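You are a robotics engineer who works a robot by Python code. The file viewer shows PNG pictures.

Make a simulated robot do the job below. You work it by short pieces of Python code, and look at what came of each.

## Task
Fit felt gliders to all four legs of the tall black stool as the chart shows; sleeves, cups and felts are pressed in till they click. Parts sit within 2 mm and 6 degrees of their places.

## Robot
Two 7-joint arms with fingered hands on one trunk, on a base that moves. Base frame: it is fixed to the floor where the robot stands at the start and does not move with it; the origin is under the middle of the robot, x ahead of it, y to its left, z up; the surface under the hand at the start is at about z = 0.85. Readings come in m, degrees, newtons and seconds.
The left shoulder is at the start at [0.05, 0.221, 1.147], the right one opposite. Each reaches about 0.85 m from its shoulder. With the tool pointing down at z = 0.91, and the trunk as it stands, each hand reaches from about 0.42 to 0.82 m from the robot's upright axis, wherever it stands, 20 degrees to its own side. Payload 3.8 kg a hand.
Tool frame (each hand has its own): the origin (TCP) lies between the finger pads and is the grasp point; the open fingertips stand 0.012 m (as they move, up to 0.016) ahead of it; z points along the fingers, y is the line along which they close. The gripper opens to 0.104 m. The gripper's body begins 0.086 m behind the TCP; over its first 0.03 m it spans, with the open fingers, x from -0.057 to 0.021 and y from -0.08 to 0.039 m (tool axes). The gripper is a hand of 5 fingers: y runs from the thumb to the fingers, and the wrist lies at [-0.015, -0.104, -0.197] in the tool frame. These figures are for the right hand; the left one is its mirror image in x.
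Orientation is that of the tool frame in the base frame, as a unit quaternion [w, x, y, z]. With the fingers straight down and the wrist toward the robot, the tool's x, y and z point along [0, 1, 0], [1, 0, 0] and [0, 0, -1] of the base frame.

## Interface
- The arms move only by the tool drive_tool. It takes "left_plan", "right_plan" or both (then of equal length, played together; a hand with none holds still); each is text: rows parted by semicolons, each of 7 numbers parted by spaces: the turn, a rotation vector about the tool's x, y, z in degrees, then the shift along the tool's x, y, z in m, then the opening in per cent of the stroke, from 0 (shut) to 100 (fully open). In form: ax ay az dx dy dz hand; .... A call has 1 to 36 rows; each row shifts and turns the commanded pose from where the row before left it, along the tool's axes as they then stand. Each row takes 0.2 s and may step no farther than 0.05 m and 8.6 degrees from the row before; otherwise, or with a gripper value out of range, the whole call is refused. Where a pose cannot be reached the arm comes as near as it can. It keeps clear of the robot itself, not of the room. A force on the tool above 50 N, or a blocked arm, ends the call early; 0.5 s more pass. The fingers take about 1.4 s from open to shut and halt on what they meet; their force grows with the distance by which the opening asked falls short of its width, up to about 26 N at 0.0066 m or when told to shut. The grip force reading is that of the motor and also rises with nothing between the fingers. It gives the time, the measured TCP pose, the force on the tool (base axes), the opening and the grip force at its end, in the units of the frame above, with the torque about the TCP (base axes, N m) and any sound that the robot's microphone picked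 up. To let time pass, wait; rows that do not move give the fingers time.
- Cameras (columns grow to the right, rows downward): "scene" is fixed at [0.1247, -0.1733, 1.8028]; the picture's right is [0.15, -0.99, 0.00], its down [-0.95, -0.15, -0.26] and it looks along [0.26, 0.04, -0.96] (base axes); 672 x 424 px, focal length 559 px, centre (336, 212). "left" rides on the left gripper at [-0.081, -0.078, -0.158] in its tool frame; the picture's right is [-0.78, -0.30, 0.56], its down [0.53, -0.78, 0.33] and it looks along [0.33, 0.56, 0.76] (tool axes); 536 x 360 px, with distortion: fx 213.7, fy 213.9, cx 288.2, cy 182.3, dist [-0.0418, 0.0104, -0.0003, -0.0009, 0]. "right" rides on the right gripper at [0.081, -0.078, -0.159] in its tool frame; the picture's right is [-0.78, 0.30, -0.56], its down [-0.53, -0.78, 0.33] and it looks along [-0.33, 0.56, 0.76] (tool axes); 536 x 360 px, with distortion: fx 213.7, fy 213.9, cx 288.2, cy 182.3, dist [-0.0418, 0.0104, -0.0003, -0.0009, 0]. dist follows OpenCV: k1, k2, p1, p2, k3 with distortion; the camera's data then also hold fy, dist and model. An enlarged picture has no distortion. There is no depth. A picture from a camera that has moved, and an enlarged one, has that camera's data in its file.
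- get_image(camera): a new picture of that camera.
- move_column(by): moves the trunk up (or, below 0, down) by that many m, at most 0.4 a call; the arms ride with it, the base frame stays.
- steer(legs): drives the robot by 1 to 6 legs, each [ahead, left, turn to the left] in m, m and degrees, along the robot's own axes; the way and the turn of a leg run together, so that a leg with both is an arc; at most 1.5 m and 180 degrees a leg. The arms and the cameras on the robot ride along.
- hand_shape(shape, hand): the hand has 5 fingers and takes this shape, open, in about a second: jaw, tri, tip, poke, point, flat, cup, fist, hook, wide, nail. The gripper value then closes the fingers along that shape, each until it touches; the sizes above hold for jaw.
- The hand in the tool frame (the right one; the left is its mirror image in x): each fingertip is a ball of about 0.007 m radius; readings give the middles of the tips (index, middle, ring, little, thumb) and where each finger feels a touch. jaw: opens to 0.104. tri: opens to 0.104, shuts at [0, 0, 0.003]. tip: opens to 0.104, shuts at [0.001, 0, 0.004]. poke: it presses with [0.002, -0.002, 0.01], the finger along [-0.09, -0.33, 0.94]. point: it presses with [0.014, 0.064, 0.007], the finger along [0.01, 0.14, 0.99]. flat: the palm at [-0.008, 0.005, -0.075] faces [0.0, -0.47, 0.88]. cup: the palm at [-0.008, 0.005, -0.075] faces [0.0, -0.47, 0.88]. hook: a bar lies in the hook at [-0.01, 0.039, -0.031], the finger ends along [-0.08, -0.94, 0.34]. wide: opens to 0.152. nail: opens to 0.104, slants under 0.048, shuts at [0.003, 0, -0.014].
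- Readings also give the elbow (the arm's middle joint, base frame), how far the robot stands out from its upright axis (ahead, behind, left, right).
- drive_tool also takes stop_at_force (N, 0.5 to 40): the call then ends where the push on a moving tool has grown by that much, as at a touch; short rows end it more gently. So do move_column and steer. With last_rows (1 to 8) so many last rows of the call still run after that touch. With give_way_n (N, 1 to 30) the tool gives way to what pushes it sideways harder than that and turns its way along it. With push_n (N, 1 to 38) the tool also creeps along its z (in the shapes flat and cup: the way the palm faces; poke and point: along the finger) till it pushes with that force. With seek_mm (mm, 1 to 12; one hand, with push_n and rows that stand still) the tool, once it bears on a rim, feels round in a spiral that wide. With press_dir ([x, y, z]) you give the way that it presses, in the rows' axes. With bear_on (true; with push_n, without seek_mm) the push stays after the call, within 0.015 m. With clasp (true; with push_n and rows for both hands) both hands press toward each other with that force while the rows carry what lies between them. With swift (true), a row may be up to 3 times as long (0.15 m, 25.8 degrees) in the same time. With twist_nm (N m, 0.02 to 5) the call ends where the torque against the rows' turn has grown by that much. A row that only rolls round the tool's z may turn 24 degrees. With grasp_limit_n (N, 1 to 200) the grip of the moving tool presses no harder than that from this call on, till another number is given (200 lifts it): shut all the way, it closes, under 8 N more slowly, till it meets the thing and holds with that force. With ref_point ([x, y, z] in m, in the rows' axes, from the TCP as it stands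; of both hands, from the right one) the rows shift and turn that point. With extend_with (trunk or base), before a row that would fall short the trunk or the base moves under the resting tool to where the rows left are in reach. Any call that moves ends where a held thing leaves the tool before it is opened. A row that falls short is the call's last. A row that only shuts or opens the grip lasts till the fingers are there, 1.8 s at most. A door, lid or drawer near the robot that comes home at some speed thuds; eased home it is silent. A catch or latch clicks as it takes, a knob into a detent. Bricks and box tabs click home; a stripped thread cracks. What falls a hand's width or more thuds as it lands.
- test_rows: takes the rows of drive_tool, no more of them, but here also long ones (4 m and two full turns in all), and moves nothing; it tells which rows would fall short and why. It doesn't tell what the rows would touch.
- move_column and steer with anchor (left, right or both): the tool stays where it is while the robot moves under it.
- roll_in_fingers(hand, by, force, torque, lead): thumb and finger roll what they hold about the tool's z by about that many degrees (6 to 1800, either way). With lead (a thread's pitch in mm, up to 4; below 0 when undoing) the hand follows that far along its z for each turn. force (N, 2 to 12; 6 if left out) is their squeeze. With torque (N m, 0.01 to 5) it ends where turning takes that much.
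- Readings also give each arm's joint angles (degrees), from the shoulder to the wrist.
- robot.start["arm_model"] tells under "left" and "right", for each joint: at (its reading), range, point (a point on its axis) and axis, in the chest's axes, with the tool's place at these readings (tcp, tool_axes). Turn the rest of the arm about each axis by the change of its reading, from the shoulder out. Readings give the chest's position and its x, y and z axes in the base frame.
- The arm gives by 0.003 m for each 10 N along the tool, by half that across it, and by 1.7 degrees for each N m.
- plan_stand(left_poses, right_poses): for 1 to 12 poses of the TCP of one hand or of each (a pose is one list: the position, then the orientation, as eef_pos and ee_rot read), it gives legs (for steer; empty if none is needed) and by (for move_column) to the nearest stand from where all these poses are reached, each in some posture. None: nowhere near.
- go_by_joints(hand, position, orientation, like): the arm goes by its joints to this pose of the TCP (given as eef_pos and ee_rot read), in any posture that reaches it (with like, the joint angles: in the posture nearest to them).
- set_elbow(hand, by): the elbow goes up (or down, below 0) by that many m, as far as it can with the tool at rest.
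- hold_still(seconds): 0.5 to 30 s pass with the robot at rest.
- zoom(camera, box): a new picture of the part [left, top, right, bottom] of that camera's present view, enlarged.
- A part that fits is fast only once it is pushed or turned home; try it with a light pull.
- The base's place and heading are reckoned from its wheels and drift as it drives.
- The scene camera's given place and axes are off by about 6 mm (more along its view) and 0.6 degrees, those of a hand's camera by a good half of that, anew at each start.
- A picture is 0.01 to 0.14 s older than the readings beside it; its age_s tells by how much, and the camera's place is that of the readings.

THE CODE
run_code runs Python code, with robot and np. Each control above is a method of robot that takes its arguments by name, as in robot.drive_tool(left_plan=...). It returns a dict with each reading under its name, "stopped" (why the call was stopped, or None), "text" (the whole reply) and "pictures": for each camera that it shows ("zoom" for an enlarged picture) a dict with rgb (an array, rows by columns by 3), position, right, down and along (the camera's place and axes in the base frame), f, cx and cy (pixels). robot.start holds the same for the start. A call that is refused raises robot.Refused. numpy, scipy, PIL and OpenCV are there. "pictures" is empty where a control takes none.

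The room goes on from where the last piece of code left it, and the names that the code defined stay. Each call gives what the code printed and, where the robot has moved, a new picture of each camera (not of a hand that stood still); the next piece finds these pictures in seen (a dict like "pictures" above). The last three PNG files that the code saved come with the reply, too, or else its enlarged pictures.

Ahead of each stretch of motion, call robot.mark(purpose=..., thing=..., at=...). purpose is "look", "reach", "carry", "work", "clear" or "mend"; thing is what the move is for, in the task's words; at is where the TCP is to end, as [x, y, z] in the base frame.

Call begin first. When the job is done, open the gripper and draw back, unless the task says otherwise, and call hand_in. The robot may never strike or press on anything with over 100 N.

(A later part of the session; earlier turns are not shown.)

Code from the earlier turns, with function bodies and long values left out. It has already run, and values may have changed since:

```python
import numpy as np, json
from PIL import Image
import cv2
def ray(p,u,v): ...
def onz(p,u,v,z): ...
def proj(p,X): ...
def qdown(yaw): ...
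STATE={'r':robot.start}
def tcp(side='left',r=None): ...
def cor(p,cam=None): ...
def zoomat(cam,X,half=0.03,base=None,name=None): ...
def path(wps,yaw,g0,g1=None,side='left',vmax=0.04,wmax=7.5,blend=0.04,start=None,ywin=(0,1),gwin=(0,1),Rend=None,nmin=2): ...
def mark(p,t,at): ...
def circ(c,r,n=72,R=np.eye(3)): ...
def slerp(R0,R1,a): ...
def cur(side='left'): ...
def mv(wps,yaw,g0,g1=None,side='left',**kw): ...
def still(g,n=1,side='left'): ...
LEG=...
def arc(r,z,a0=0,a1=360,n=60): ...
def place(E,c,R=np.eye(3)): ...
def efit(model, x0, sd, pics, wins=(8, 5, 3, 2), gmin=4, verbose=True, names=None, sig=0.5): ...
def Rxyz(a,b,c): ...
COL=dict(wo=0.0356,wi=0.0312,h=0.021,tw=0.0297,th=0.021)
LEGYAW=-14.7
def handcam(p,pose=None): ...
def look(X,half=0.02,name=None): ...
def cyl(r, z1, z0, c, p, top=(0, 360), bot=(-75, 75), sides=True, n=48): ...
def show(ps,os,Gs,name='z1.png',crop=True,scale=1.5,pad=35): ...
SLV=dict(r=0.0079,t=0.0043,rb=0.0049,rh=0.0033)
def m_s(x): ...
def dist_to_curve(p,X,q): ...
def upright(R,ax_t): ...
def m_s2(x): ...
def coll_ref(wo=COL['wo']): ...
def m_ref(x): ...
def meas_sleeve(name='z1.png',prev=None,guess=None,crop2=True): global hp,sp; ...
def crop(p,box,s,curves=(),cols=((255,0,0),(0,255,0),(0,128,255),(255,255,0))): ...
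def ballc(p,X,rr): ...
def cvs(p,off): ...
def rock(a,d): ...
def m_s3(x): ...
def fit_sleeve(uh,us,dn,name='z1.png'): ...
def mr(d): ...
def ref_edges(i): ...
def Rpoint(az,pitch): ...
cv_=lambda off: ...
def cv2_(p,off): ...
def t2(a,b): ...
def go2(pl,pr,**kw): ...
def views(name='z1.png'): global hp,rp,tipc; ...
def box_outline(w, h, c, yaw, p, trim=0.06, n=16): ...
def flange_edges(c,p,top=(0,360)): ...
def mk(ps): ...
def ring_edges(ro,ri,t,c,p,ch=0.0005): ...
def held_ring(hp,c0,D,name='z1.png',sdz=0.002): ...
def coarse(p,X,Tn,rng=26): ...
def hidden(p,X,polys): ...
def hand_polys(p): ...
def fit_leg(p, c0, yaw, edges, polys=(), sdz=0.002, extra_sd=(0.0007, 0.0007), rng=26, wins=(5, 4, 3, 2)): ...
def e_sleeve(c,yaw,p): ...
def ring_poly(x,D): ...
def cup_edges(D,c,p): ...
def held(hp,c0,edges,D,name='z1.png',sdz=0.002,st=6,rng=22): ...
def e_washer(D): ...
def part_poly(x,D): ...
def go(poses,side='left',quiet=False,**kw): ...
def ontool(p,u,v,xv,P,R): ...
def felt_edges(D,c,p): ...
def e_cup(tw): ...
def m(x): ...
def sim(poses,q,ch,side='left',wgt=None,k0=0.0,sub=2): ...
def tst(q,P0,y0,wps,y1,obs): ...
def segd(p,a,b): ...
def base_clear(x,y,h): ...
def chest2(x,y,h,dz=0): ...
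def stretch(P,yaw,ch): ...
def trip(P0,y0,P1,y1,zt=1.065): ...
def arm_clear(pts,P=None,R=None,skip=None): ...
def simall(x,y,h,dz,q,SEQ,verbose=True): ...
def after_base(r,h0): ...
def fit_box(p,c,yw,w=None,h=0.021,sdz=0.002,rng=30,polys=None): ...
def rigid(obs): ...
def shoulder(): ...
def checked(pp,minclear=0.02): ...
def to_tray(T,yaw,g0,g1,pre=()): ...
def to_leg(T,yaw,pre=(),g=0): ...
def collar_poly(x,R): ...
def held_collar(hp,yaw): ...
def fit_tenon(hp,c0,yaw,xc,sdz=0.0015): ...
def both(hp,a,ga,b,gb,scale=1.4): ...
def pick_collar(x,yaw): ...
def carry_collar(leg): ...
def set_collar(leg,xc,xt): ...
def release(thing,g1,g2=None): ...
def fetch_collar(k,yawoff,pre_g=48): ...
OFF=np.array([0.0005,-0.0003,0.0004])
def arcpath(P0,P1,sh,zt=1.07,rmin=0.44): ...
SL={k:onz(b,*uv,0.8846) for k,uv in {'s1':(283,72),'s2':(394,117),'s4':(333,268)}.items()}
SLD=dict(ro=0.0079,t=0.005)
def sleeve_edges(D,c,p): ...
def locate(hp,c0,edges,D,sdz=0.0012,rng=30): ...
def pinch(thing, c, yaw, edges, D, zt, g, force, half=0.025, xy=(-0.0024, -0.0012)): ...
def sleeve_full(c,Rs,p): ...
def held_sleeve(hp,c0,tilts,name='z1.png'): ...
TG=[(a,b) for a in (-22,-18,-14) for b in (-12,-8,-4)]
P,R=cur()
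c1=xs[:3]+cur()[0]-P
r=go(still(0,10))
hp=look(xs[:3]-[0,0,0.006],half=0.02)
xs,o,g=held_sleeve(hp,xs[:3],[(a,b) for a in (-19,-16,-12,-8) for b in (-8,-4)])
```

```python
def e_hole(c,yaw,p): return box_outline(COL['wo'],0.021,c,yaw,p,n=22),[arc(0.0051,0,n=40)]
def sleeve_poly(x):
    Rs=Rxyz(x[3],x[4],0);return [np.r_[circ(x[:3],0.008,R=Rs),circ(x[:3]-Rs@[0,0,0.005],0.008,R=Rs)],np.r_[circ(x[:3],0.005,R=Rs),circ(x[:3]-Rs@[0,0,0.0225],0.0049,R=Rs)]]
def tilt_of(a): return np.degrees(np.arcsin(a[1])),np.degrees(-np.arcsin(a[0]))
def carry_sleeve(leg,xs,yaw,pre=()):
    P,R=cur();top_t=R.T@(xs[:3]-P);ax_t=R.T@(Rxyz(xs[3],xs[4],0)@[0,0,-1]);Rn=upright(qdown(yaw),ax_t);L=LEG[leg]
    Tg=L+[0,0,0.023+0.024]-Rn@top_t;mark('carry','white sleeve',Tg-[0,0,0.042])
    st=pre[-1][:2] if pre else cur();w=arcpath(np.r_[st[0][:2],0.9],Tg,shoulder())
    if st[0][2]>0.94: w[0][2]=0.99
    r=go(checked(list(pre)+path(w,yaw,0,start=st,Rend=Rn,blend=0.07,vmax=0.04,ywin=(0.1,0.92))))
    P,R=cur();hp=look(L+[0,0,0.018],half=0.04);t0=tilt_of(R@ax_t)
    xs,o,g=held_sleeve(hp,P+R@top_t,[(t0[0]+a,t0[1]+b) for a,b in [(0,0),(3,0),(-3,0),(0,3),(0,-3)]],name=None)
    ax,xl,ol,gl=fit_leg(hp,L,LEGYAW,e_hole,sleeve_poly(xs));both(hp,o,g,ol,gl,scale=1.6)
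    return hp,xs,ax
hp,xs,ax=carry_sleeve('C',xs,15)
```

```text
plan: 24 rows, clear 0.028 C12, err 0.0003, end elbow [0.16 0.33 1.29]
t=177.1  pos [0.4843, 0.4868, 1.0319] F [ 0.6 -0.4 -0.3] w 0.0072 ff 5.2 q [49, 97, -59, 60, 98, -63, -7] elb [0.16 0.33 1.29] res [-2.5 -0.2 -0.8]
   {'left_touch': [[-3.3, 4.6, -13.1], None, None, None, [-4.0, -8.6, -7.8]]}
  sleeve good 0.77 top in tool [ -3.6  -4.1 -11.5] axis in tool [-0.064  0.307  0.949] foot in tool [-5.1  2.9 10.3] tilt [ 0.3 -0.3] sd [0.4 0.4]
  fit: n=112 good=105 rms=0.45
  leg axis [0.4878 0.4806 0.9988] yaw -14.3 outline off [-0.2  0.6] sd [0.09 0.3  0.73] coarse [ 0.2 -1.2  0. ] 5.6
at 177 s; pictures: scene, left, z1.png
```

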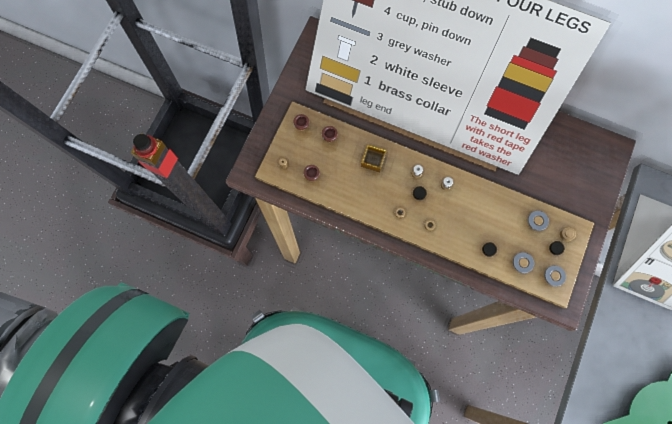

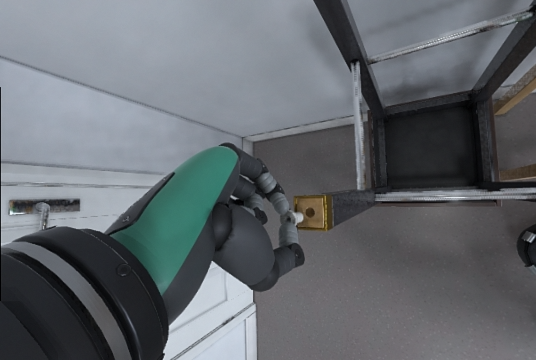

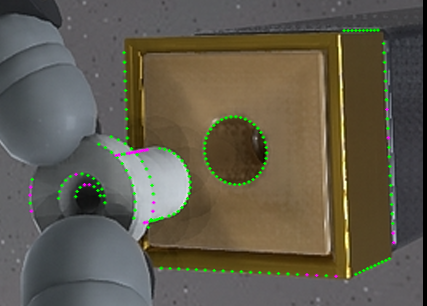

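```python
def insert_sleeve(leg,xs,ax,deep=0.0135):
    P,R=cur();a=Rxyz(xs[3],xs[4],0)@[0,0,-1];foot=xs[:3]+a*0.023;Rn=upright(R,R.T@a) if np.hypot(xs[3],xs[4])>1.5 else R
    T0=ax-Rn@R.T@(foot-P);print('  shift',(ax-foot)*1e3);LEG[leg]=ax.copy();mark('work','white sleeve',T0-[0,0,0.018])
    zs=[0.018,0.013,0.008,0.004,0.002,0.0005,-0.001,-0.003,-0.006,-0.009,-0.012,-deep]
    r=go([(T0+[0,0,z],Rn,0) for z in zs],stop_at_force=2);d=T0[2]-tcp()[0][2];print('  depth %.1f mm'%(d*1e3));return T0,d
T0,d=insert_sleeve('C',xs,ax)
hp=look(LEG['C']+[0,0,0.005],half=0.022,name='z1.png')
```

```text
shift [  2.1673  -2.0029 -22.2378]
t=180.1 STOP stopped in row 12 (left hand): the force on the tool changed pos [0.4862, 0.4848, 0.9988] F [-0.1 -0.2  1. ] w 0.0071 ff 4.6 q [47, 95, -62, 59, 100, -58, -7] elb [0.16 0.33 1.29] res [-0.8 -0.1  2.5]
   {'left_touch': [[-4.6, 6.9, -11.1], None, None, None, [-2.4, -9.2, -7.0]]}
  depth 11.0 mm
at 180 s; pictures: scene, left, z1.png
```

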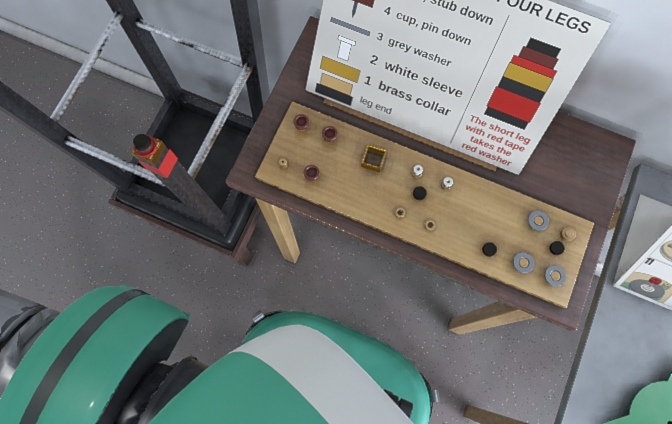

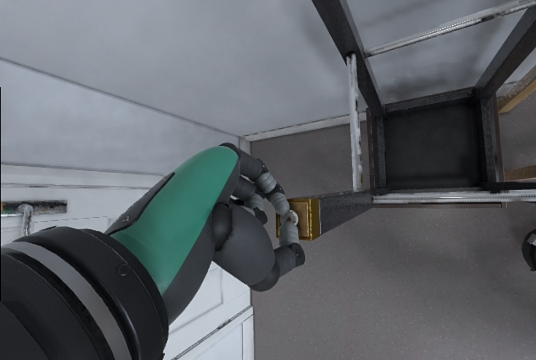

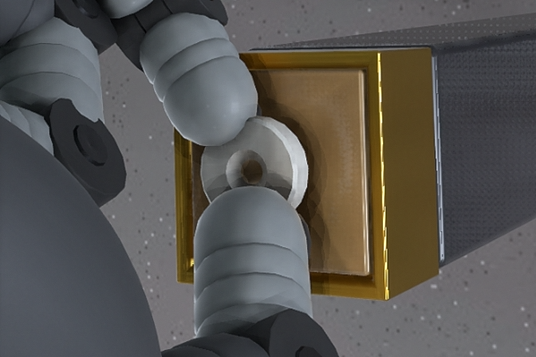

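```python
def press_home(thing,L,h_now,h_seat,yaw,g_open=26,force=11):
    P,R=cur();Rn=qdown(yaw);mid=np.array([-0.003,-0.001,-0.006]);Ts=L+[0,0,h_seat]-Rn@mid;Th=L+[0,0,h_now+0.005]-Rn@mid
    mark('work',thing,Ts)
    pp=[(P,R,g_open)]+[(P+(Th-P)*[b,b,a],slerp(R,Rn,b),gg) for a,b,gg in [(0.45,0.2,g_open),(0.85,0.55,g_open),(1,0.9,g_open*0.6),(1,1,0),(1,1,0)]]
    go(pp,quiet=True,grasp_limit_n=15)
    zs=list(np.arange(Th[2]-0.004,Ts[2]-0.0075,-0.0025))
    r=go([(np.r_[Ts[:2],z],Rn,0) for z in zs],stop_at_force=force);print('  above seat %.1f mm'%((tcp()[0][2]-Ts[2])*1e3),r['left_fingertips'][0],r['left_fingertips'][4]);return r
r=press_home('white sleeve',LEG['C'],0.012,0.0053,15)
hp=look(LEG['C']+[0,0,0.005],half=0.022,name='z1.png')
```

```text
t=184.6  pos [0.4886, 0.4842, 0.9971] F [ 0.5 -1.4  8.7] w 0.0 ff 15.4 q [50, 107, -79, 74, 118, -29, -11] elb [0.11 0.34 1.32] res [0.6 0.4 6.3]
   {'heard': 'snap'}
  above seat -1.0 mm [-0.0051, 0.0032, -0.0141] [-0.0025, -0.0056, -0.0156]
at 185 s; pictures: scene, left, z1.png
```

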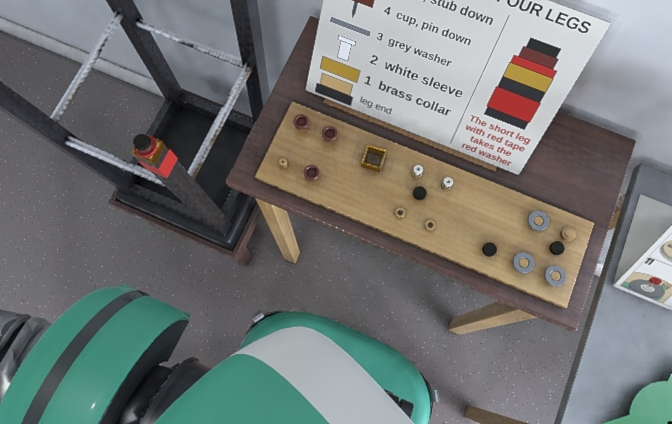

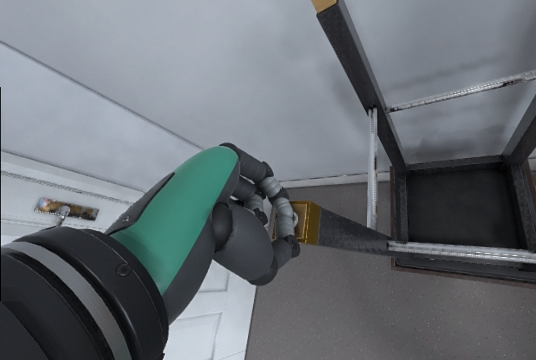

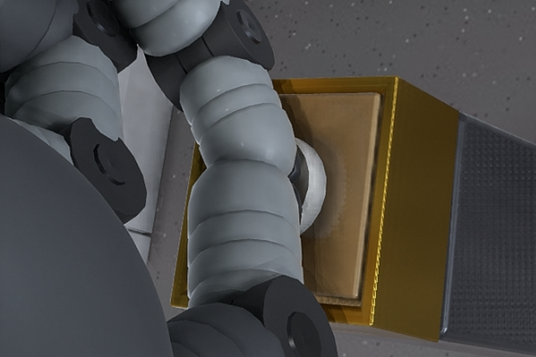

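```python
import inspect
ps=robot.get_image(camera='scene')['pictures']['scene'];Image.fromarray(ps['rgb']).resize((1344,848),Image.LANCZOS).save('z1.png')
pl=robot.get_image(camera='left')['pictures']['left'];Image.fromarray(pl['rgb']).resize((1072,720),Image.LANCZOS).save('z2.png')
```

```text
at 185 s; pictures: z1.png, z2.png
```

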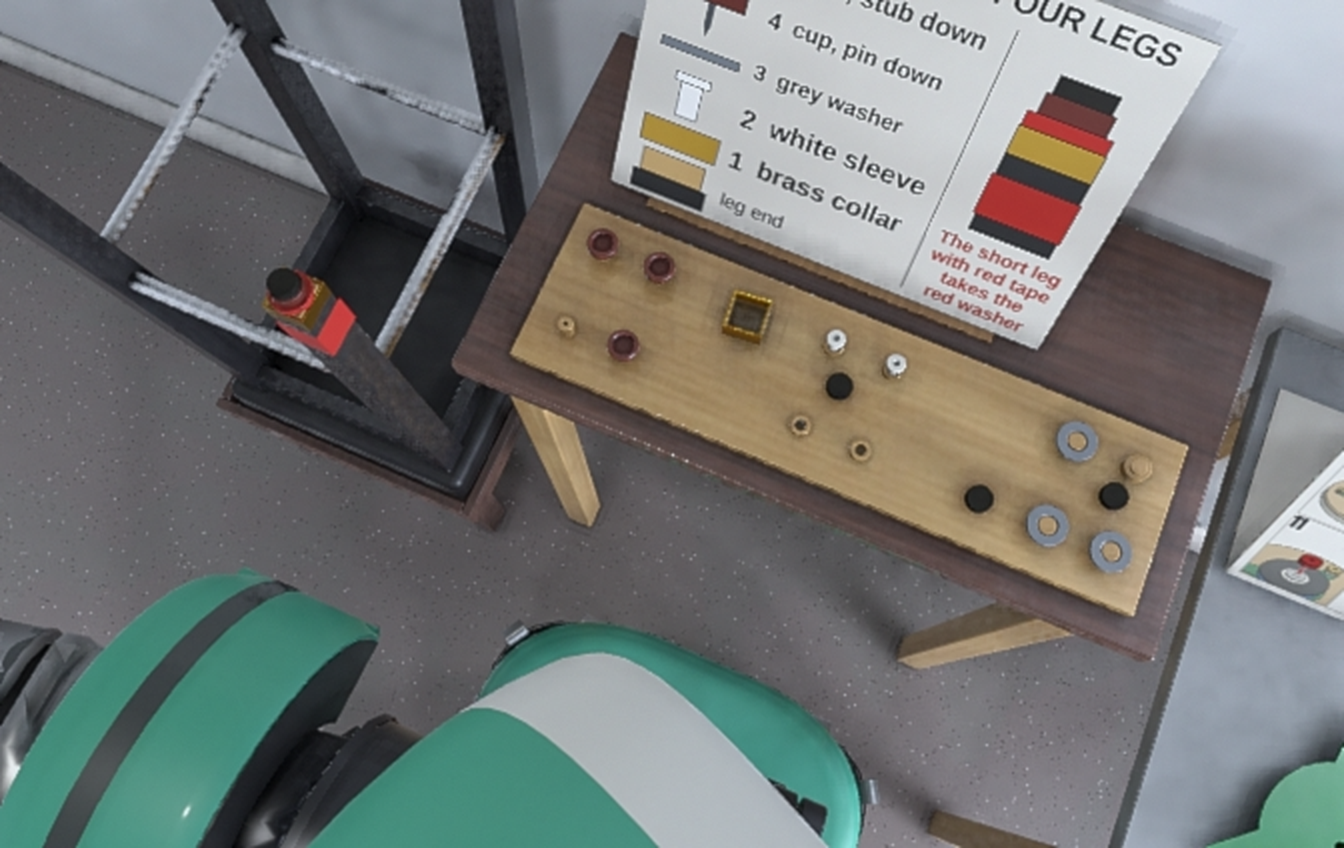

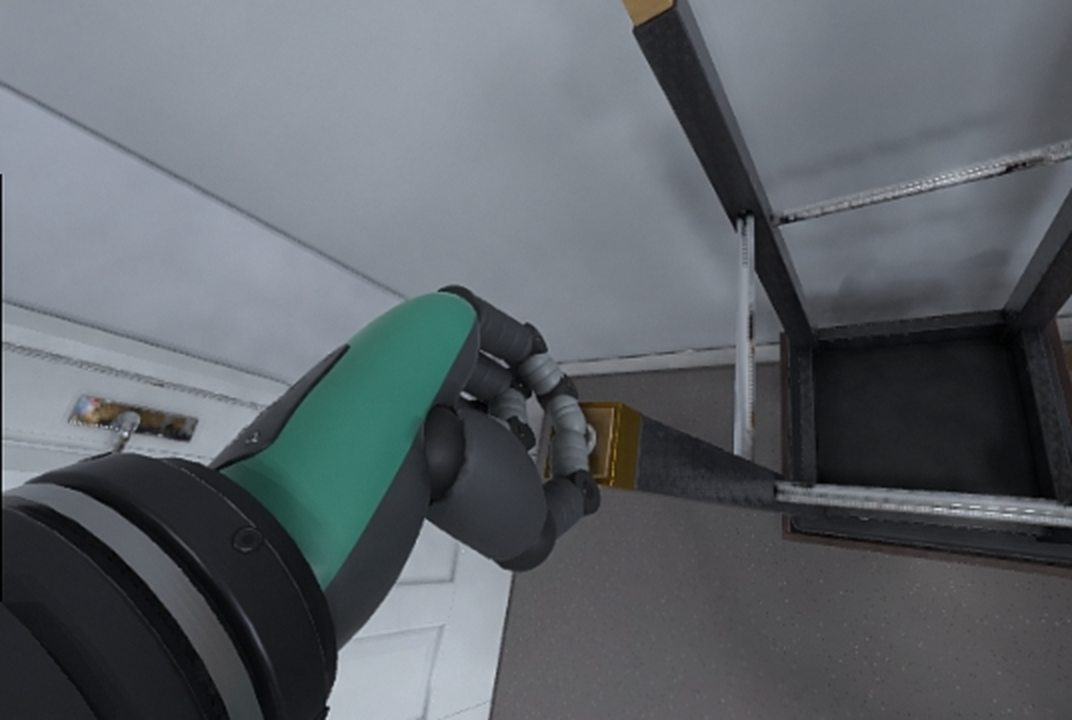

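```python
p1=zoomat('scene',np.array([0.43,-0.31,0.875]),half=0.07,name='z1.png')
p2=zoomat('scene',np.array([0.37,-0.49,0.875]),half=0.07,name='z2.png')
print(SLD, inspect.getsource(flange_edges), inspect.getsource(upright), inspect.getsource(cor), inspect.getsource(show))
print(p2['rgb'].shape)
```

```text
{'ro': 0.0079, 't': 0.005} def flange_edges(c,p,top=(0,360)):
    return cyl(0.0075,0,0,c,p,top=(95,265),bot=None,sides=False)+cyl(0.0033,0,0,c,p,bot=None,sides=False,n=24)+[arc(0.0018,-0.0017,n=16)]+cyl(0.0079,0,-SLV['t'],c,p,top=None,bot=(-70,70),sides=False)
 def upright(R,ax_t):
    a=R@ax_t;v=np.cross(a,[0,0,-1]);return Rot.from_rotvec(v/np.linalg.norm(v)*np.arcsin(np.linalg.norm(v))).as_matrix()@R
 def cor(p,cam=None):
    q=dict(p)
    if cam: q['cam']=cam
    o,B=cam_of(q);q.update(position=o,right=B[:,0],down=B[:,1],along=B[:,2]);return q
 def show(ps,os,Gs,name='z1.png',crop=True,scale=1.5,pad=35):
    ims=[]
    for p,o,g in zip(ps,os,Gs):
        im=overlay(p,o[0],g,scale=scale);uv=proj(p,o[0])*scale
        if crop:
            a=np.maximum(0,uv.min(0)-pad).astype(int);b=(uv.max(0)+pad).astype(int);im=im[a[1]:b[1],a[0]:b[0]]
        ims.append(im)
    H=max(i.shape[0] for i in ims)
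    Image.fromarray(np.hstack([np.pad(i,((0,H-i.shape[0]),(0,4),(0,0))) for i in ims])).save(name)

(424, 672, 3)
at 185 s; pictures: z1.png, z2.png
```

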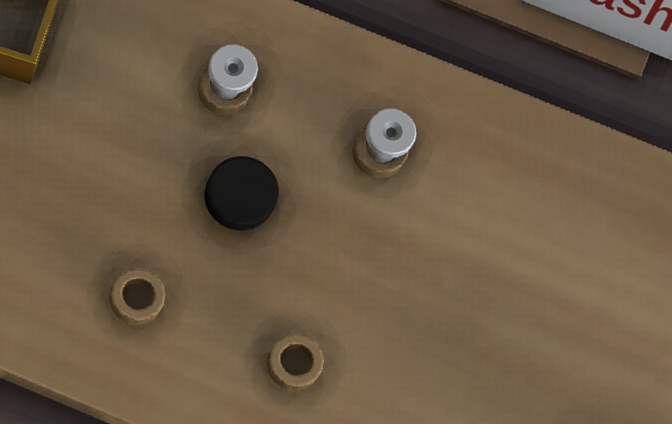

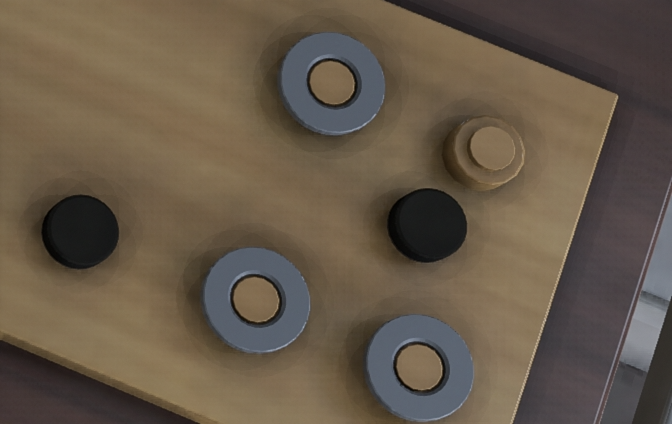

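```python
c=SL['s2']+OFF;yaw=-50;R=qdown(yaw)
T=c+[0,0,0.014]-R@np.array([-0.0024,-0.0012,0])
mark('reach','white sleeve',c+[0,0,-0.016])
P,Rc=cur()
pre=[(P+[0,0,0.012],Rc,0)]
r=go(to_tray(T,yaw,0,27,pre))
hp=look(c,half=0.025)
x,o,g=locate(hp,c,sleeve_edges,SLD);show([hp],[o],[g],scale=1.5,pad=90)
```

```text
plan: 26 rows, clear 0.041 C12, err 0.0003, end elbow [0.29 0.08 1.08]
t=190.4  pos [0.46, -0.3239, 0.8995] F [-0.8  0.4  0.3] w 0.0281 ff 0.1 q [46, 22, -64, 93, 32, -63, 27] elb [0.3  0.07 1.08] res [-0.  -0.3  0.5]
  part at [ 0.4582 -0.3235  0.8854] sd [0.46 0.06 0.73] coarse [1.1 0.7 0. ] 6.6 good 80/94
at 190 s; pictures: scene, left, z1.png
```

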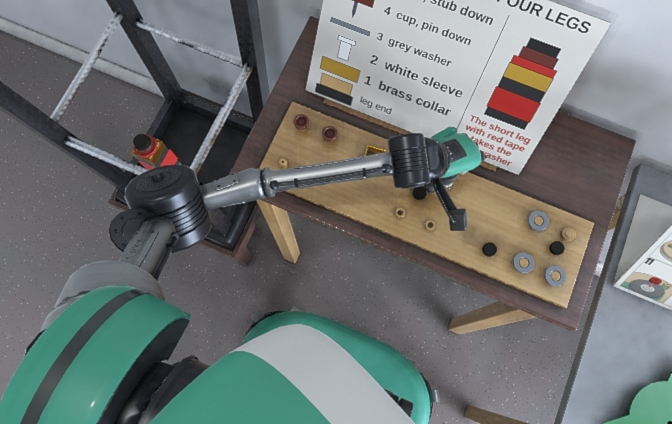

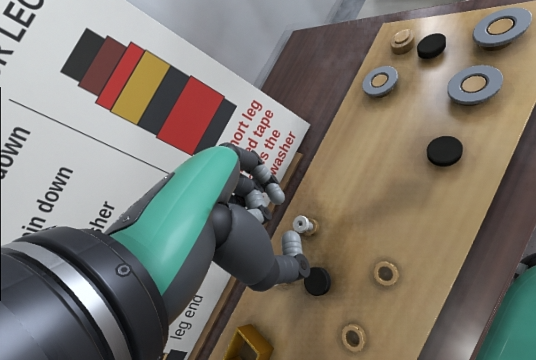

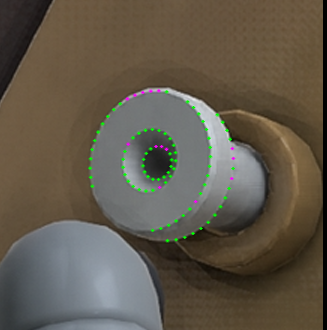

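```python
xs2=x.copy()
ps=cor(seen['scene'],'scene')
for uv in [(306,89),(518,173),(400,127),(323,101),(497,169)]:
    print(uv,onz(ps,*uv,0.872))
hw=look(np.array([0.42,-0.488,0.875]),half=0.03,name='z1.png')
hw2=look(np.array([0.33,-0.49,0.875]),half=0.05,name='z2.png')
sw=cor(p2)
W0={'w1':onz(sw,332,83,0.876),'w2':onz(sw,256,299,0.876),'w3':onz(sw,419,367,0.876)}
print(W0)
for k,hpk in [('w1',hw),('w2',hw2),('w3',hw2)]: print(k,proj(hpk,W0[k]+OFF))
```

```text
(306, 89) [ 0.6003 -0.0493  0.872 ]
(518, 173) [ 0.4963 -0.4463  0.872 ]
(400, 127) [ 0.5516 -0.2295  0.872 ]
(323, 101) [ 0.5812 -0.084   0.872 ]
(497, 169) [ 0.4981 -0.409   0.872 ]
{'w1': array([ 0.4136, -0.4858,  0.876 ]), 'w2': array([ 0.3367, -0.4654,  0.876 ]), 'w3': array([ 0.3224, -0.5193,  0.876 ])}
w1 [[302.2424 178.4391]]
w2 [[357.9185 229.2539]]
w3 [[437.0652  68.0148]]
at 190 s; pictures: z1.png, z2.png
```

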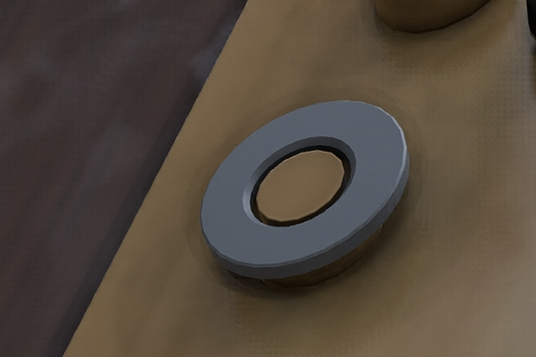

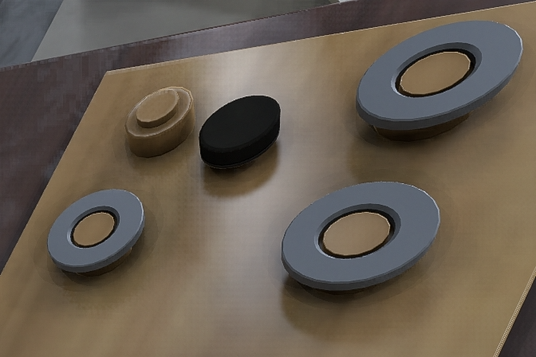

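```python
pz=robot.zoom(camera='scene',box=[440,0,672,190])['pictures']['zoom'];pz['cam']='scene';Image.fromarray(pz['rgb']).save('z1.png')
pl=robot.zoom(camera='left',box=[80,20,380,260])['pictures']['zoom'];pl['cam']='left';Image.fromarray(pl['rgb']).save('z2.png')
print(pz['rgb'].shape,pl['rgb'].shape)
print(STATE['r']['left_fingertips'])
```

```text
(424, 672, 3) (357, 536, 3)
[[-0.0018, 0.0204, -0.0134], [0.0091, -0.0042, -0.0472], [0.0256, -0.0069, -0.0563], [0.0355, -0.0078, -0.062], [-0.002, -0.0212, -0.0146]]
at 190 s; pictures: z1.png, z2.png
```

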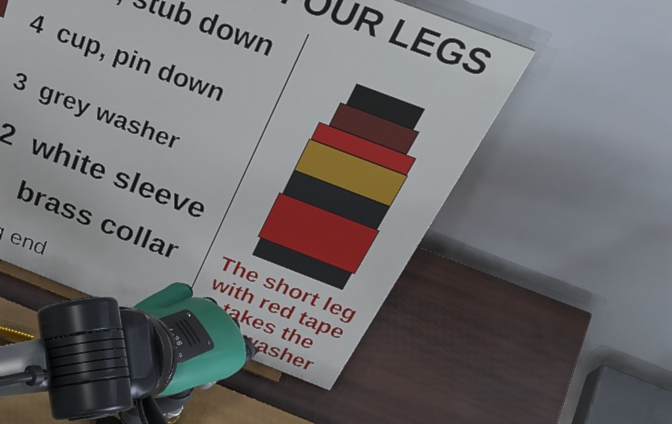

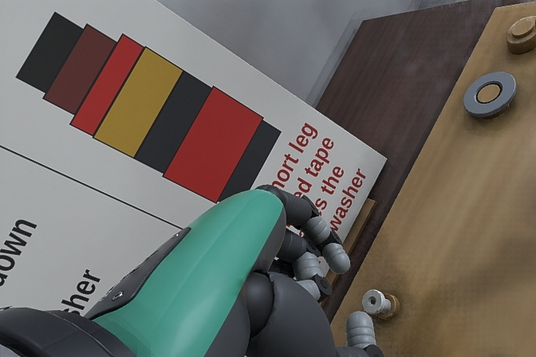

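```python
a=cor(pz);b=handcam(pl,cur())
def tri2(pa,ua,pb,ub):
    o1,d1=ray(pa,*ua);o2,d2=ray(pb,*ub);A=np.c_[d1,-d2];t=np.linalg.lstsq(A,o2-o1,rcond=None)[0];X1=o1+d1*t[0];X2=o2+d2*t[1];return (X1+X2)/2,np.linalg.norm(X1-X2)
pts=[]
for ua,ub in [((331,390),(387,159)),((357,84),(15,77)),((424,108),(54,12)),((346,289),(281,132)),((279,193),(162,177)),((378,231),(213,86))]:
    X,e=tri2(a,ua,b,ub);print(X,e);pts.append(X)
pts=np.array(pts);cm=pts.mean(0);n=np.linalg.svd(pts-cm)[2][2];n*=np.sign(-n[0]);print(cm,n)
CHART=(cm,n)
def chart_clear(P,R):
    S=[([0.055,0.035,-0.055],0.004),([0.05,0.04,-0.075],0.004),([0.0,0.05,-0.04],0.008),([0.03,0.04,-0.045],0.008),([0.055,0.035,-0.11],0.004),([0.0,0.045,-0.09],0.004)]
    return [round(float((P+R@np.array(p)-cm)@n-r_),4) for p,r_ in S]
P,R=cur();print(chart_clear(P,R),chart_clear(P-[0,0,0.031],R))
```

```text
[ 0.5007 -0.4532  0.8545] 0.0015327173026300146
[ 0.6383 -0.3944  1.0648] 0.0010103404900378618
[ 0.6269 -0.4402  1.0647] 0.00026142846576183575
[ 0.5528 -0.4356  0.9324] 0.0026084049488549177
[ 0.5958 -0.3681  0.9829] 0.0007455528854869495
[ 0.5764 -0.4415  0.983 ] 0.00010103026249811252
[ 0.5818 -0.4222  0.9804] [-0.8457  0.2054  0.4926]
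[0.0535, 0.0624, 0.06, 0.054, 0.0806, 0.0921] [0.0382, 0.0472, 0.0447, 0.0387, 0.0653, 0.0768]
at 190 s; pictures: none, as the robot has not moved
```

```python
x=pinch('white sleeve',xs2,yaw,sleeve_edges,SLD,-0.0160,27,5)
P,R=cur();mark('carry','white sleeve',LEG['B']+[0,0,0.01])
r=go([(P+[0,0,z],R,0) for z in (0.006,0.014,0.022,0.03)])
P1,R1=cur();c0=x+(P1-P);hp=look(c0-[0,0,0.008],half=0.03)
xs,o,g=held_sleeve(hp,c0,[(0,0),(8,8),(-8,-8),(8,-8),(-8,8),(12,0),(-12,0),(0,12),(0,-12)])
```

```text
part at [ 0.4575 -0.3236  0.8854] sd [0.38 0.05 0.51] coarse [-0.7 -0.1  0. ] 5.2 good 86/101
  off before shutting [-1.  -0.5 -0.1]
t=193.2  pos [0.4611, -0.3207, 0.868] F [-0.03  0.14  0.18] w 0.0111 ff 5.3 q [44, 21, -65, 90, 30, -59, 27] elb [0.29 0.08 1.07] res [ 0.6  1.6 -0.9]
   {'left_touch': [[-3.7, 6.0, -17.1], None, None, None, [-2.6, -8.6, -15.9]]}
t=194.5  pos [0.4598, -0.3226, 0.8987] F [ 0.5 -0.4  0.4] w 0.0085 ff 4.5 q [46, 22, -64, 93, 32, -62, 28] elb [0.3  0.08 1.08] res [-0.9 -0.7  0. ]
   {'left_touch': [[-3.6, 6.1, -12.8], None, None, None, [-3.4, -7.7, -15.7]]}
  sleeve good 0.69 top in tool [ -1.5  -0.  -16.9] axis in tool [0.    0.165 0.986] foot in tool [-1.5  3.8  5.8] tilt [-7.2 -6.2] sd [0.6 1.3]
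at 195 s; pictures: scene, left, z1.png
```

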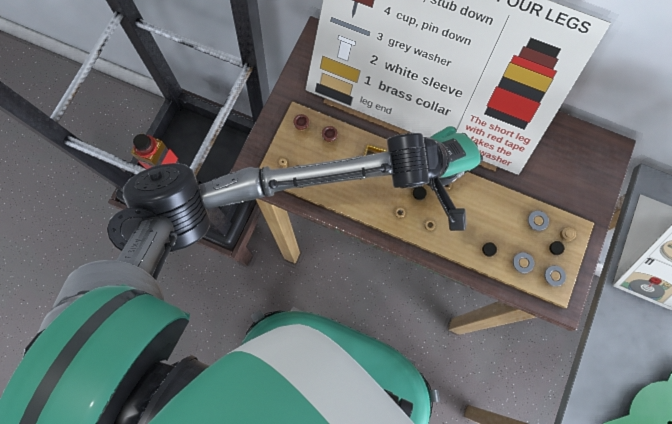

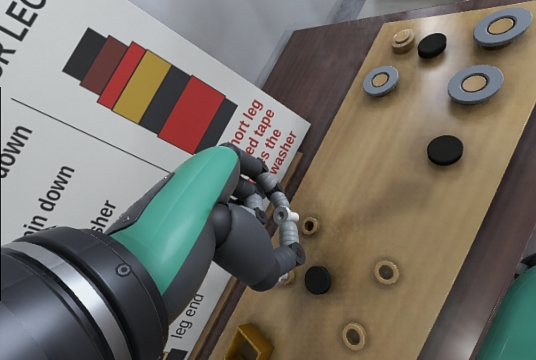

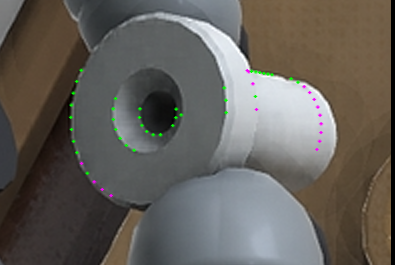

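```python
xs,o,g=held_sleeve(hp,c0,[(a_,b_) for a_ in range(-24,13,6) for b_ in range(-24,13,6)])
Image.fromarray(hp['rgb']).resize((1072,720),Image.LANCZOS).save('z2.png')
```

```text
sleeve good 0.71 top in tool [ -1.5   0.3 -16.8] axis in tool [0.065 0.017 0.998] foot in tool [-0.   0.7  6.2] tilt [ 1.7 -3.5] sd [4.2 1.9]
at 195 s; pictures: z1.png, z2.png
```

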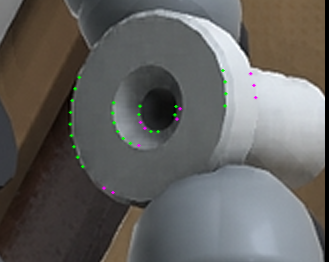

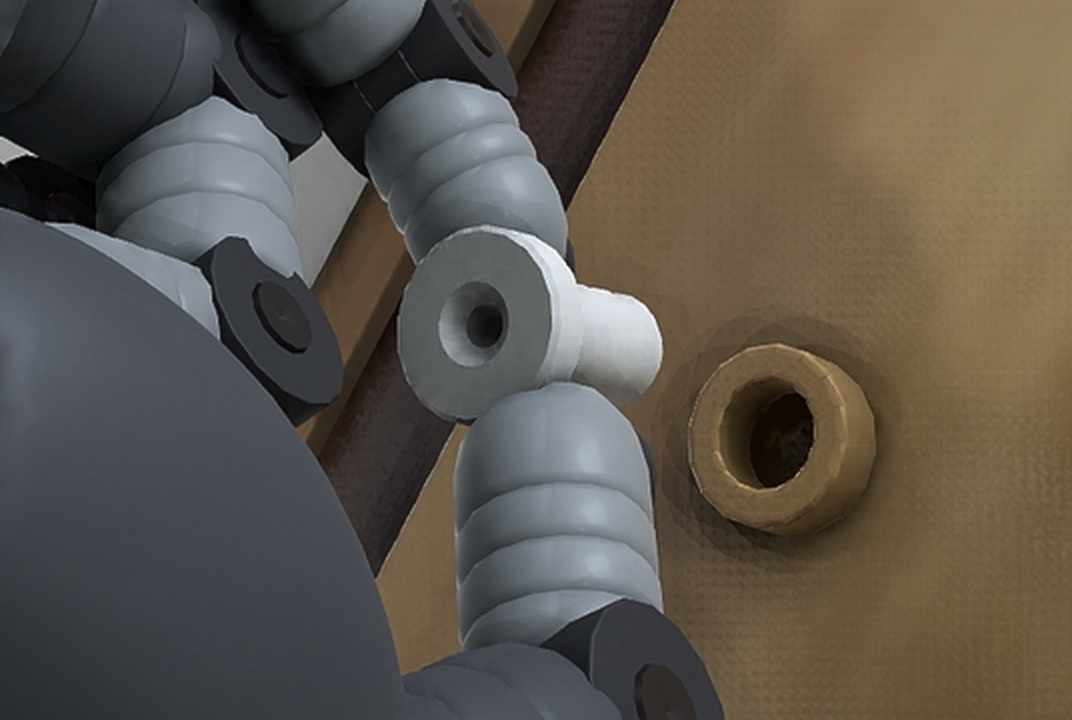

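```python
def thumb_mask(p,X,grow=3):
    P,R=cur();t=np.array(STATE['r']['left_fingertips'])[4]
    pl=np.r_[ballc(p,P+R@t,0.0078),ballc(p,P+R@(t+[0,-0.02,-0.0066]),0.009)]
    hull=cv2.convexHull(proj(p,pl).astype(np.float32));uv=proj(p,X)
    return np.array([cv2.pointPolygonTest(hull,(float(a),float(b)),True)>-grow for a,b in uv]),hull
def held_sleeve2(hp,c0,tilts,name='z1.png',sdz=0.001):
    cands=[];P,R=cur()
    for tx,ty in tilts:
        Rs=Rxyz(tx,ty,0);X,Tn=place(sleeve_full(c0,Rs,hp),c0,Rs);keep=~thumb_mask(hp,X)[0]
        d,q=coarse(hp,X[keep],Tn[keep],16);c=c0+d;E=sleeve_full(c,Rs,hp);keep=~thumb_mask(hp,place(E,c,Rs)[0])[0]
        m=lambda x,E=E,keep=keep:[tuple(a[keep] for a in place(E,x[:3],Rxyz(x[3],x[4],0)))]
        x,C,G=efit(m,np.r_[c,tx,ty],[.002,.002,sdz,8,8],[hp],wins=(5,3,2),gmin=2.0,verbose=False)
        cands.append((G[0].sum()/len(keep),x,C,m(x)[0],G[0]))
    cands.sort(key=lambda c:-c[0])
    for sc,x,C,o,g in cands[:3]:
        ax=Rxyz(x[3],x[4],0)@[0,0,-1]
        print('  sleeve good %.2f top in tool'%sc,(R.T@(x[:3]-P)*1e3).round(1),'axis in tool',(R.T@ax).round(3),'foot in tool',(R.T@(x[:3]+ax*0.023-P)*1e3).round(1),'tilt',x[3:].round(1),'sd',C[3:].round(1))
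    _,x,C,o,g=cands[0]
    if name: show([hp],[o],[g],scale=2.0,pad=70,name=name)
    return x,o,g
xs,o,g=held_sleeve2(hp,c0,[(a_,b_) for a_ in range(-18,19,6) for b_ in range(-18,19,6)])
im=hp['rgb'].copy();cv2.polylines(im,[thumb_mask(hp,c0[None])[1].astype(np.int32)],True,(255,0,0),1);Image.fromarray(im).save('z2.png')
```

```text
sleeve good 0.54 top in tool [ -2.3  -0.6 -18.2] axis in tool [-0.038  0.119  0.992] foot in tool [-3.2  2.1  4.6] tilt [-6.6 -2.8] sd [0.4 0.6]
  sleeve good 0.52 top in tool [ -1.8  -0.1 -17.3] axis in tool [0.009 0.161 0.987] foot in tool [-1.6  3.6  5.4] tilt [-6.7 -6.4] sd [0.4 1.2]
  sleeve good 0.52 top in tool [ -1.8  -0.2 -17.3] axis in tool [0.002 0.155 0.988] foot in tool [-1.8  3.4  5.4] tilt [-6.7 -5.9] sd [0.4 1.1]
at 195 s; pictures: z1.png, z2.png
```

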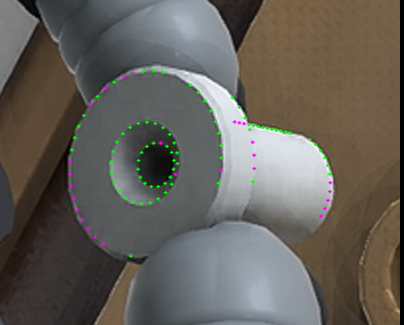

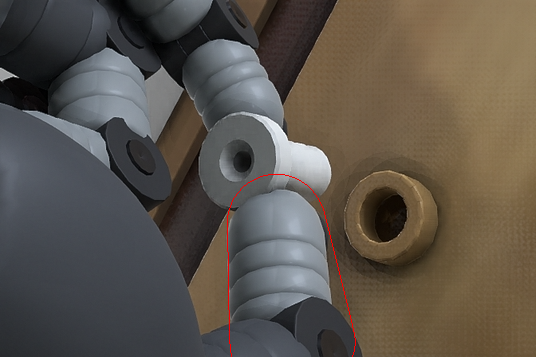

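```python
def thumb_mask(p,X,grow=2):
    P,R=cur();t=np.array(STATE['r']['left_fingertips'])[4]+[0,-0.0008,0]
    pl=np.r_[ballc(p,P+R@t,0.0072),ballc(p,P+R@(t+[0,-0.02,-0.0066]),0.008)]
    hull=cv2.convexHull(proj(p,pl).astype(np.float32));uv=proj(p,X)
    return np.array([cv2.pointPolygonTest(hull,(float(a),float(b)),True)>-grow for a,b in uv]),hull
def sleeve_full(c,Rs,p):
    q=dict(p);q['position']=c+Rs.T@(p['position']-c)
    return (cyl(0.0079,-0.0004,0,c,q,top=(95,265),bot=None,sides=False)+cyl(0.0075,0,0,c,q,top=(-70,70),bot=None,sides=False)+cyl(0.0033,0,0,c,q,bot=None,sides=False,n=24)
      +cyl(0.0079,0,-SLV['t']+0.0004,c,q,top=None,bot=(-80,-45),sides=False)+cyl(0.0079,0,-SLV['t']+0.0004,c,q,top=None,bot=(45,80),sides=False)+cyl(0.0047,-0.011,-0.022,c,q,top=None,bot=(-85,85),n=40))
xs,o,g=held_sleeve2(hp,c0,[(a_,b_) for a_ in range(-12,7,6) for b_ in range(-12,13,6)])
print(SLV)
```

```text
sleeve good 0.58 top in tool [ -2.5  -0.8 -18.5] axis in tool [-0.039  0.109  0.993] foot in tool [-3.4  1.7  4.4] tilt [-6.2 -2.4] sd [0.3 0.4]
  sleeve good 0.57 top in tool [ -1.9  -0.2 -17.4] axis in tool [-0.01   0.142  0.99 ] foot in tool [-2.2  3.1  5.3] tilt [-6.6 -4.9] sd [0.4 0.9]
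  sleeve good 0.57 top in tool [ -2.   -0.2 -17.5] axis in tool [-0.014  0.138  0.99 ] foot in tool [-2.3  2.9  5.3] tilt [-6.5 -4.6] sd [0.4 0.8]
{'r': 0.0079, 't': 0.0043, 'rb': 0.0049, 'rh': 0.0033}
at 195 s; pictures: z1.png
```

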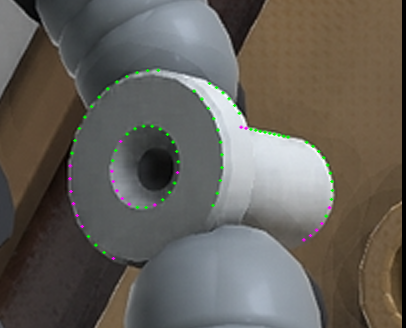

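```python
held_sleeve_old=held_sleeve
def held_sleeve(hp,c0,tilts,name='z1.png'): return held_sleeve2(hp,c0,tilts,name=name,sdz=0.0006)
hp,xs,ax=carry_sleeve('B',xs,-14.7)
```

```text
plan: 17 rows, clear 0.027 B12, err 0.0002, end elbow [0.32 0.18 1.19]
t=198.4  pos [0.7207, 0.0807, 1.0253] F [-0.2  0.4  0.2] w 0.0084 ff 4.5 q [63, 43, -41, 57, 54, -70, 1] elb [0.32 0.18 1.19] res [-0.7 -1.3 -0.7]
   {'left_touch': [[-3.9, 6.0, -14.9], None, None, None, [-2.8, -7.0, -17.6]]}
  sleeve good 0.72 top in tool [ -2.3  -0.4 -19. ] axis in tool [-0.059  0.072  0.996] foot in tool [-3.7  1.3  3.9] tilt [-0.6  2.4] sd [0.4 0.5]
  sleeve good 0.72 top in tool [ -2.3  -0.4 -19. ] axis in tool [-0.06   0.07   0.996] foot in tool [-3.7  1.2  3.9] tilt [-0.6  2.5] sd [0.4 0.5]
  sleeve good 0.72 top in tool [ -2.4  -0.4 -19. ] axis in tool [-0.06   0.069  0.996] foot in tool [-3.7  1.2  3.9] tilt [-0.6  2.5] sd [0.4 0.5]
  fit: n=116 good=116 rms=0.17
  leg axis [0.7209 0.0785 0.9986] yaw -15.0 outline off [0.  0.6] sd [0.21 0.14 0.53] coarse [-0.4  0.7  0. ] 6.5
at 198 s; pictures: scene, left, z1.png
```

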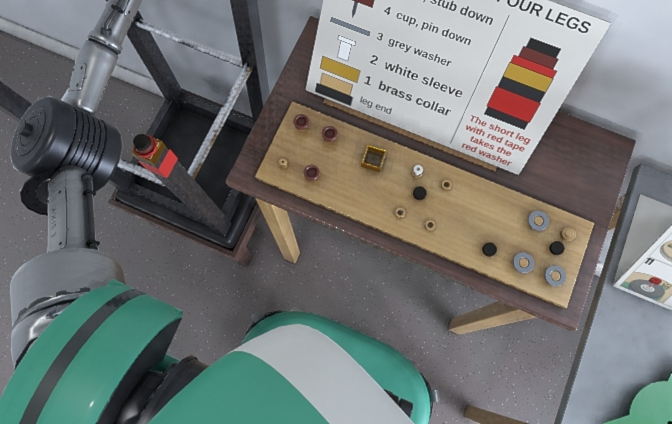

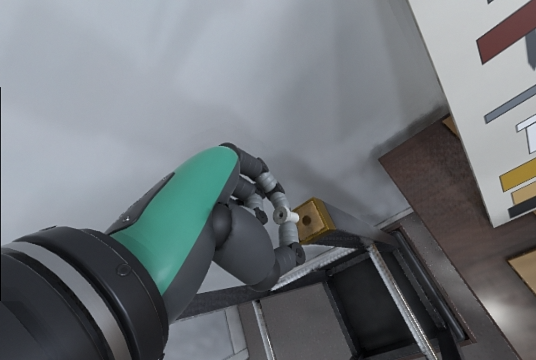

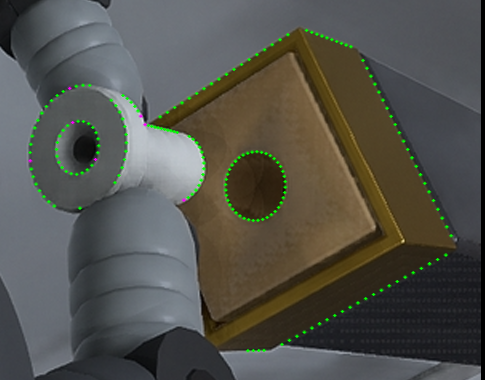

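```python
T0,d=insert_sleeve('B',xs,ax,deep=0.0125)
hp=look(LEG['B']+[0,0,0.008],half=0.03,name='z1.png')
```

```text
shift [ -0.095    0.7781 -22.7818]
t=200.9 STOP stopped in row 10 (left hand): the force on the tool changed pos [0.7227, 0.0814, 0.9991] F [-0.5 -1.   1. ] w 0.0041 ff 5.1 q [59, 44, -40, 60, 53, -65, 2] elb [0.32 0.18 1.17] res [ 1.9 -0.7  8.8]
   {'left_touch': [[-4.6, 2.5, -13.7], None, None, None, [-3.6, -6.9, -13.8]]}
  depth 3.7 mm
at 201 s; pictures: scene, left, z1.png
```

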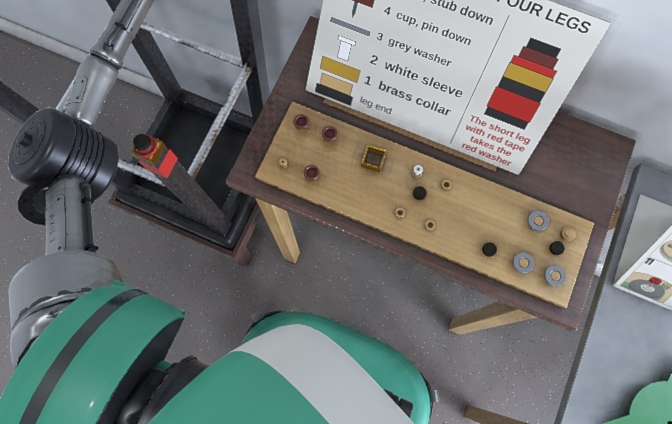

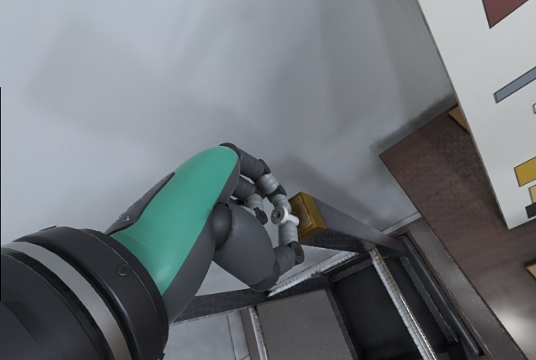

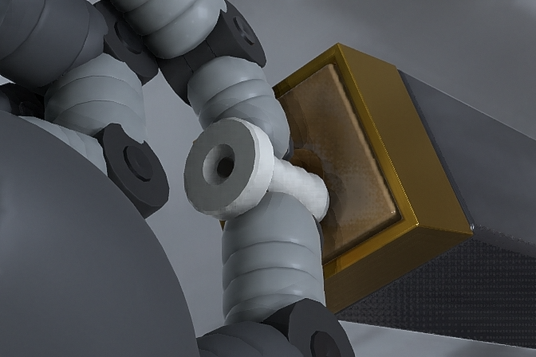

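```python
P,R=cur();print(P,R.round(3),tcp(),STATE['r']['left_fingertips'])
hp=look(LEG['B']+[0,0,0.008],half=0.022);Image.fromarray(hp['rgb']).resize((1072,720),Image.LANCZOS).save('z2.png')
c0=P+R@np.array([-0.003,0,-0.023])
xs,o,g=held_sleeve2(hp,c0,[(a_,b_) for a_ in range(-18,19,9) for b_ in range(-18,19,9)],sdz=0.002)
```

```text
[0.7216 0.0818 0.9991] [[ 0.255  0.965 -0.054]
 [ 0.965 -0.251  0.075]
 [ 0.058 -0.071 -0.996]] (array([0.7227, 0.0814, 0.9991]), array([[ 0.2584,  0.9646, -0.0532],
       [ 0.9644, -0.2543,  0.0725],
       [ 0.0564, -0.0701, -0.9959]])) [[-0.0039, 0.0069, -0.0133], [0.0091, -0.0023, -0.0572], [0.0253, -0.0056, -0.0642], [0.0365, -0.0061, -0.069], [-0.0029, -0.0118, -0.0152]]
  sleeve good 0.72 top in tool [ -2.9  -1.9 -23.7] axis in tool [-0.068 -0.116  0.991] foot in tool [-4.4 -4.5 -0.9] tilt [ 2.1 10.6] sd [0.3 0.4]
  sleeve good 0.72 top in tool [ -2.9  -1.9 -23.8] axis in tool [-0.066 -0.12   0.991] foot in tool [-4.4 -4.7 -1. ] tilt [ 2.3 10.8] sd [0.3 0.4]
  sleeve good 0.59 top in tool [ -3.   -1.9 -23.9] axis in tool [-0.044 -0.135  0.99 ] foot in tool [-4.  -5.  -1.1] tilt [ 3.7 11.3] sd [0.4 0.5]
at 201 s; pictures: z2.png, z1.png
```

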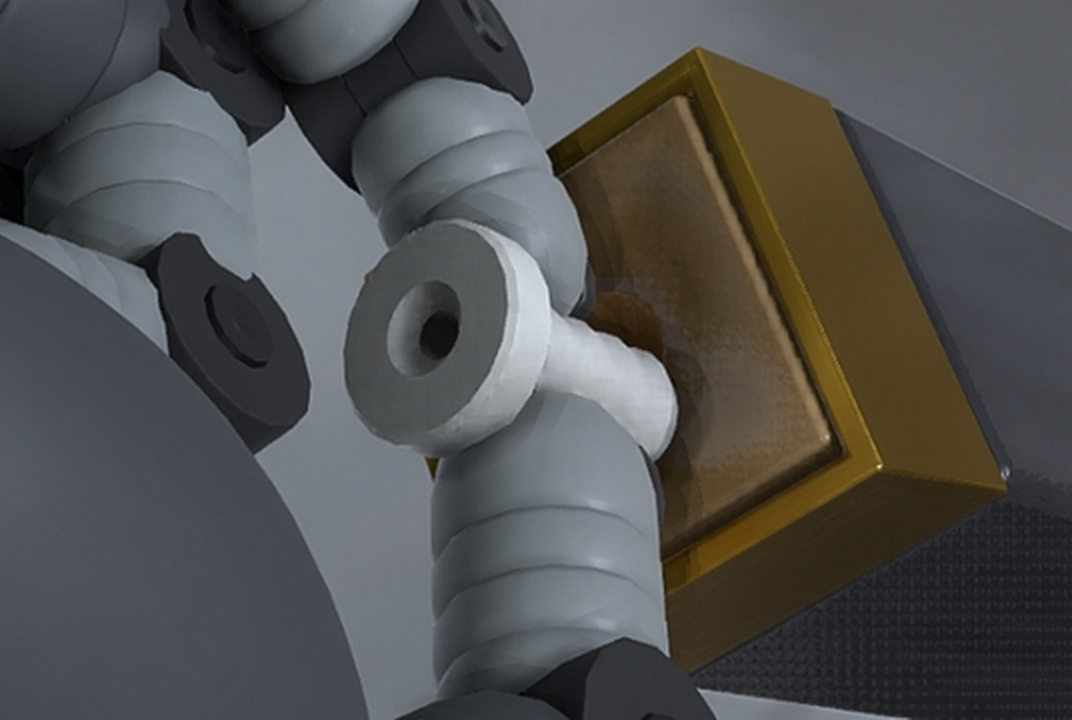

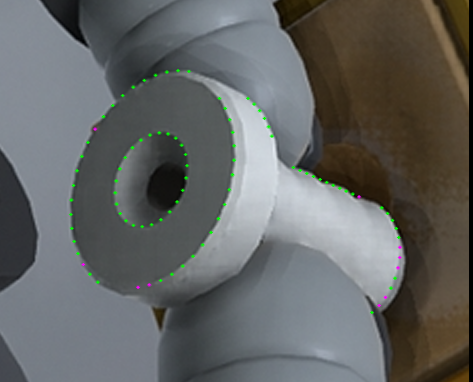

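```python
hp=look(LEG['B']+[0,0,0.004],half=0.036)
xs,o,g=held_sleeve2(hp,xs[:3],[(xs[3],xs[4])],sdz=0.001,name=None)
ax,xl,ol,gl=fit_leg(hp,LEG['B'],LEGYAW,e_hole,sleeve_poly(xs));both(hp,o,g,ol,gl,scale=1.8)
a_=Rxyz(xs[3],xs[4],0)@[0,0,-1];foot=xs[:3]+a_*0.023;print('foot',foot,'hole',ax,(ax-foot)*1e3, 'hole in tool',R.T@(ax-P)*1e3, 'outline',xl)
```

```text
sleeve good 0.72 top in tool [ -3.1  -2.1 -24.2] axis in tool [-0.071 -0.123  0.99 ] foot in tool [-4.7 -4.9 -1.4] tilt [ 2.1 11. ] sd [0.4 0.5]
  fit: n=66 good=60 rms=0.26
  leg axis [0.7217 0.078  0.9987] yaw -15.3 outline off [0.1 0.8] sd [0.27 0.16 0.55] coarse [0.8 0.2 0. ] 8.1
foot [0.7157 0.0783 1.0006] hole [0.7217 0.078  0.9987] [ 5.9545 -0.3617 -1.9219] hole in tool [-3.6781  1.0535  0.1536] outline [  0.7217   0.0788   0.9987 -15.3082  -0.0001  -0.0008]
at 201 s; pictures: z1.png
```

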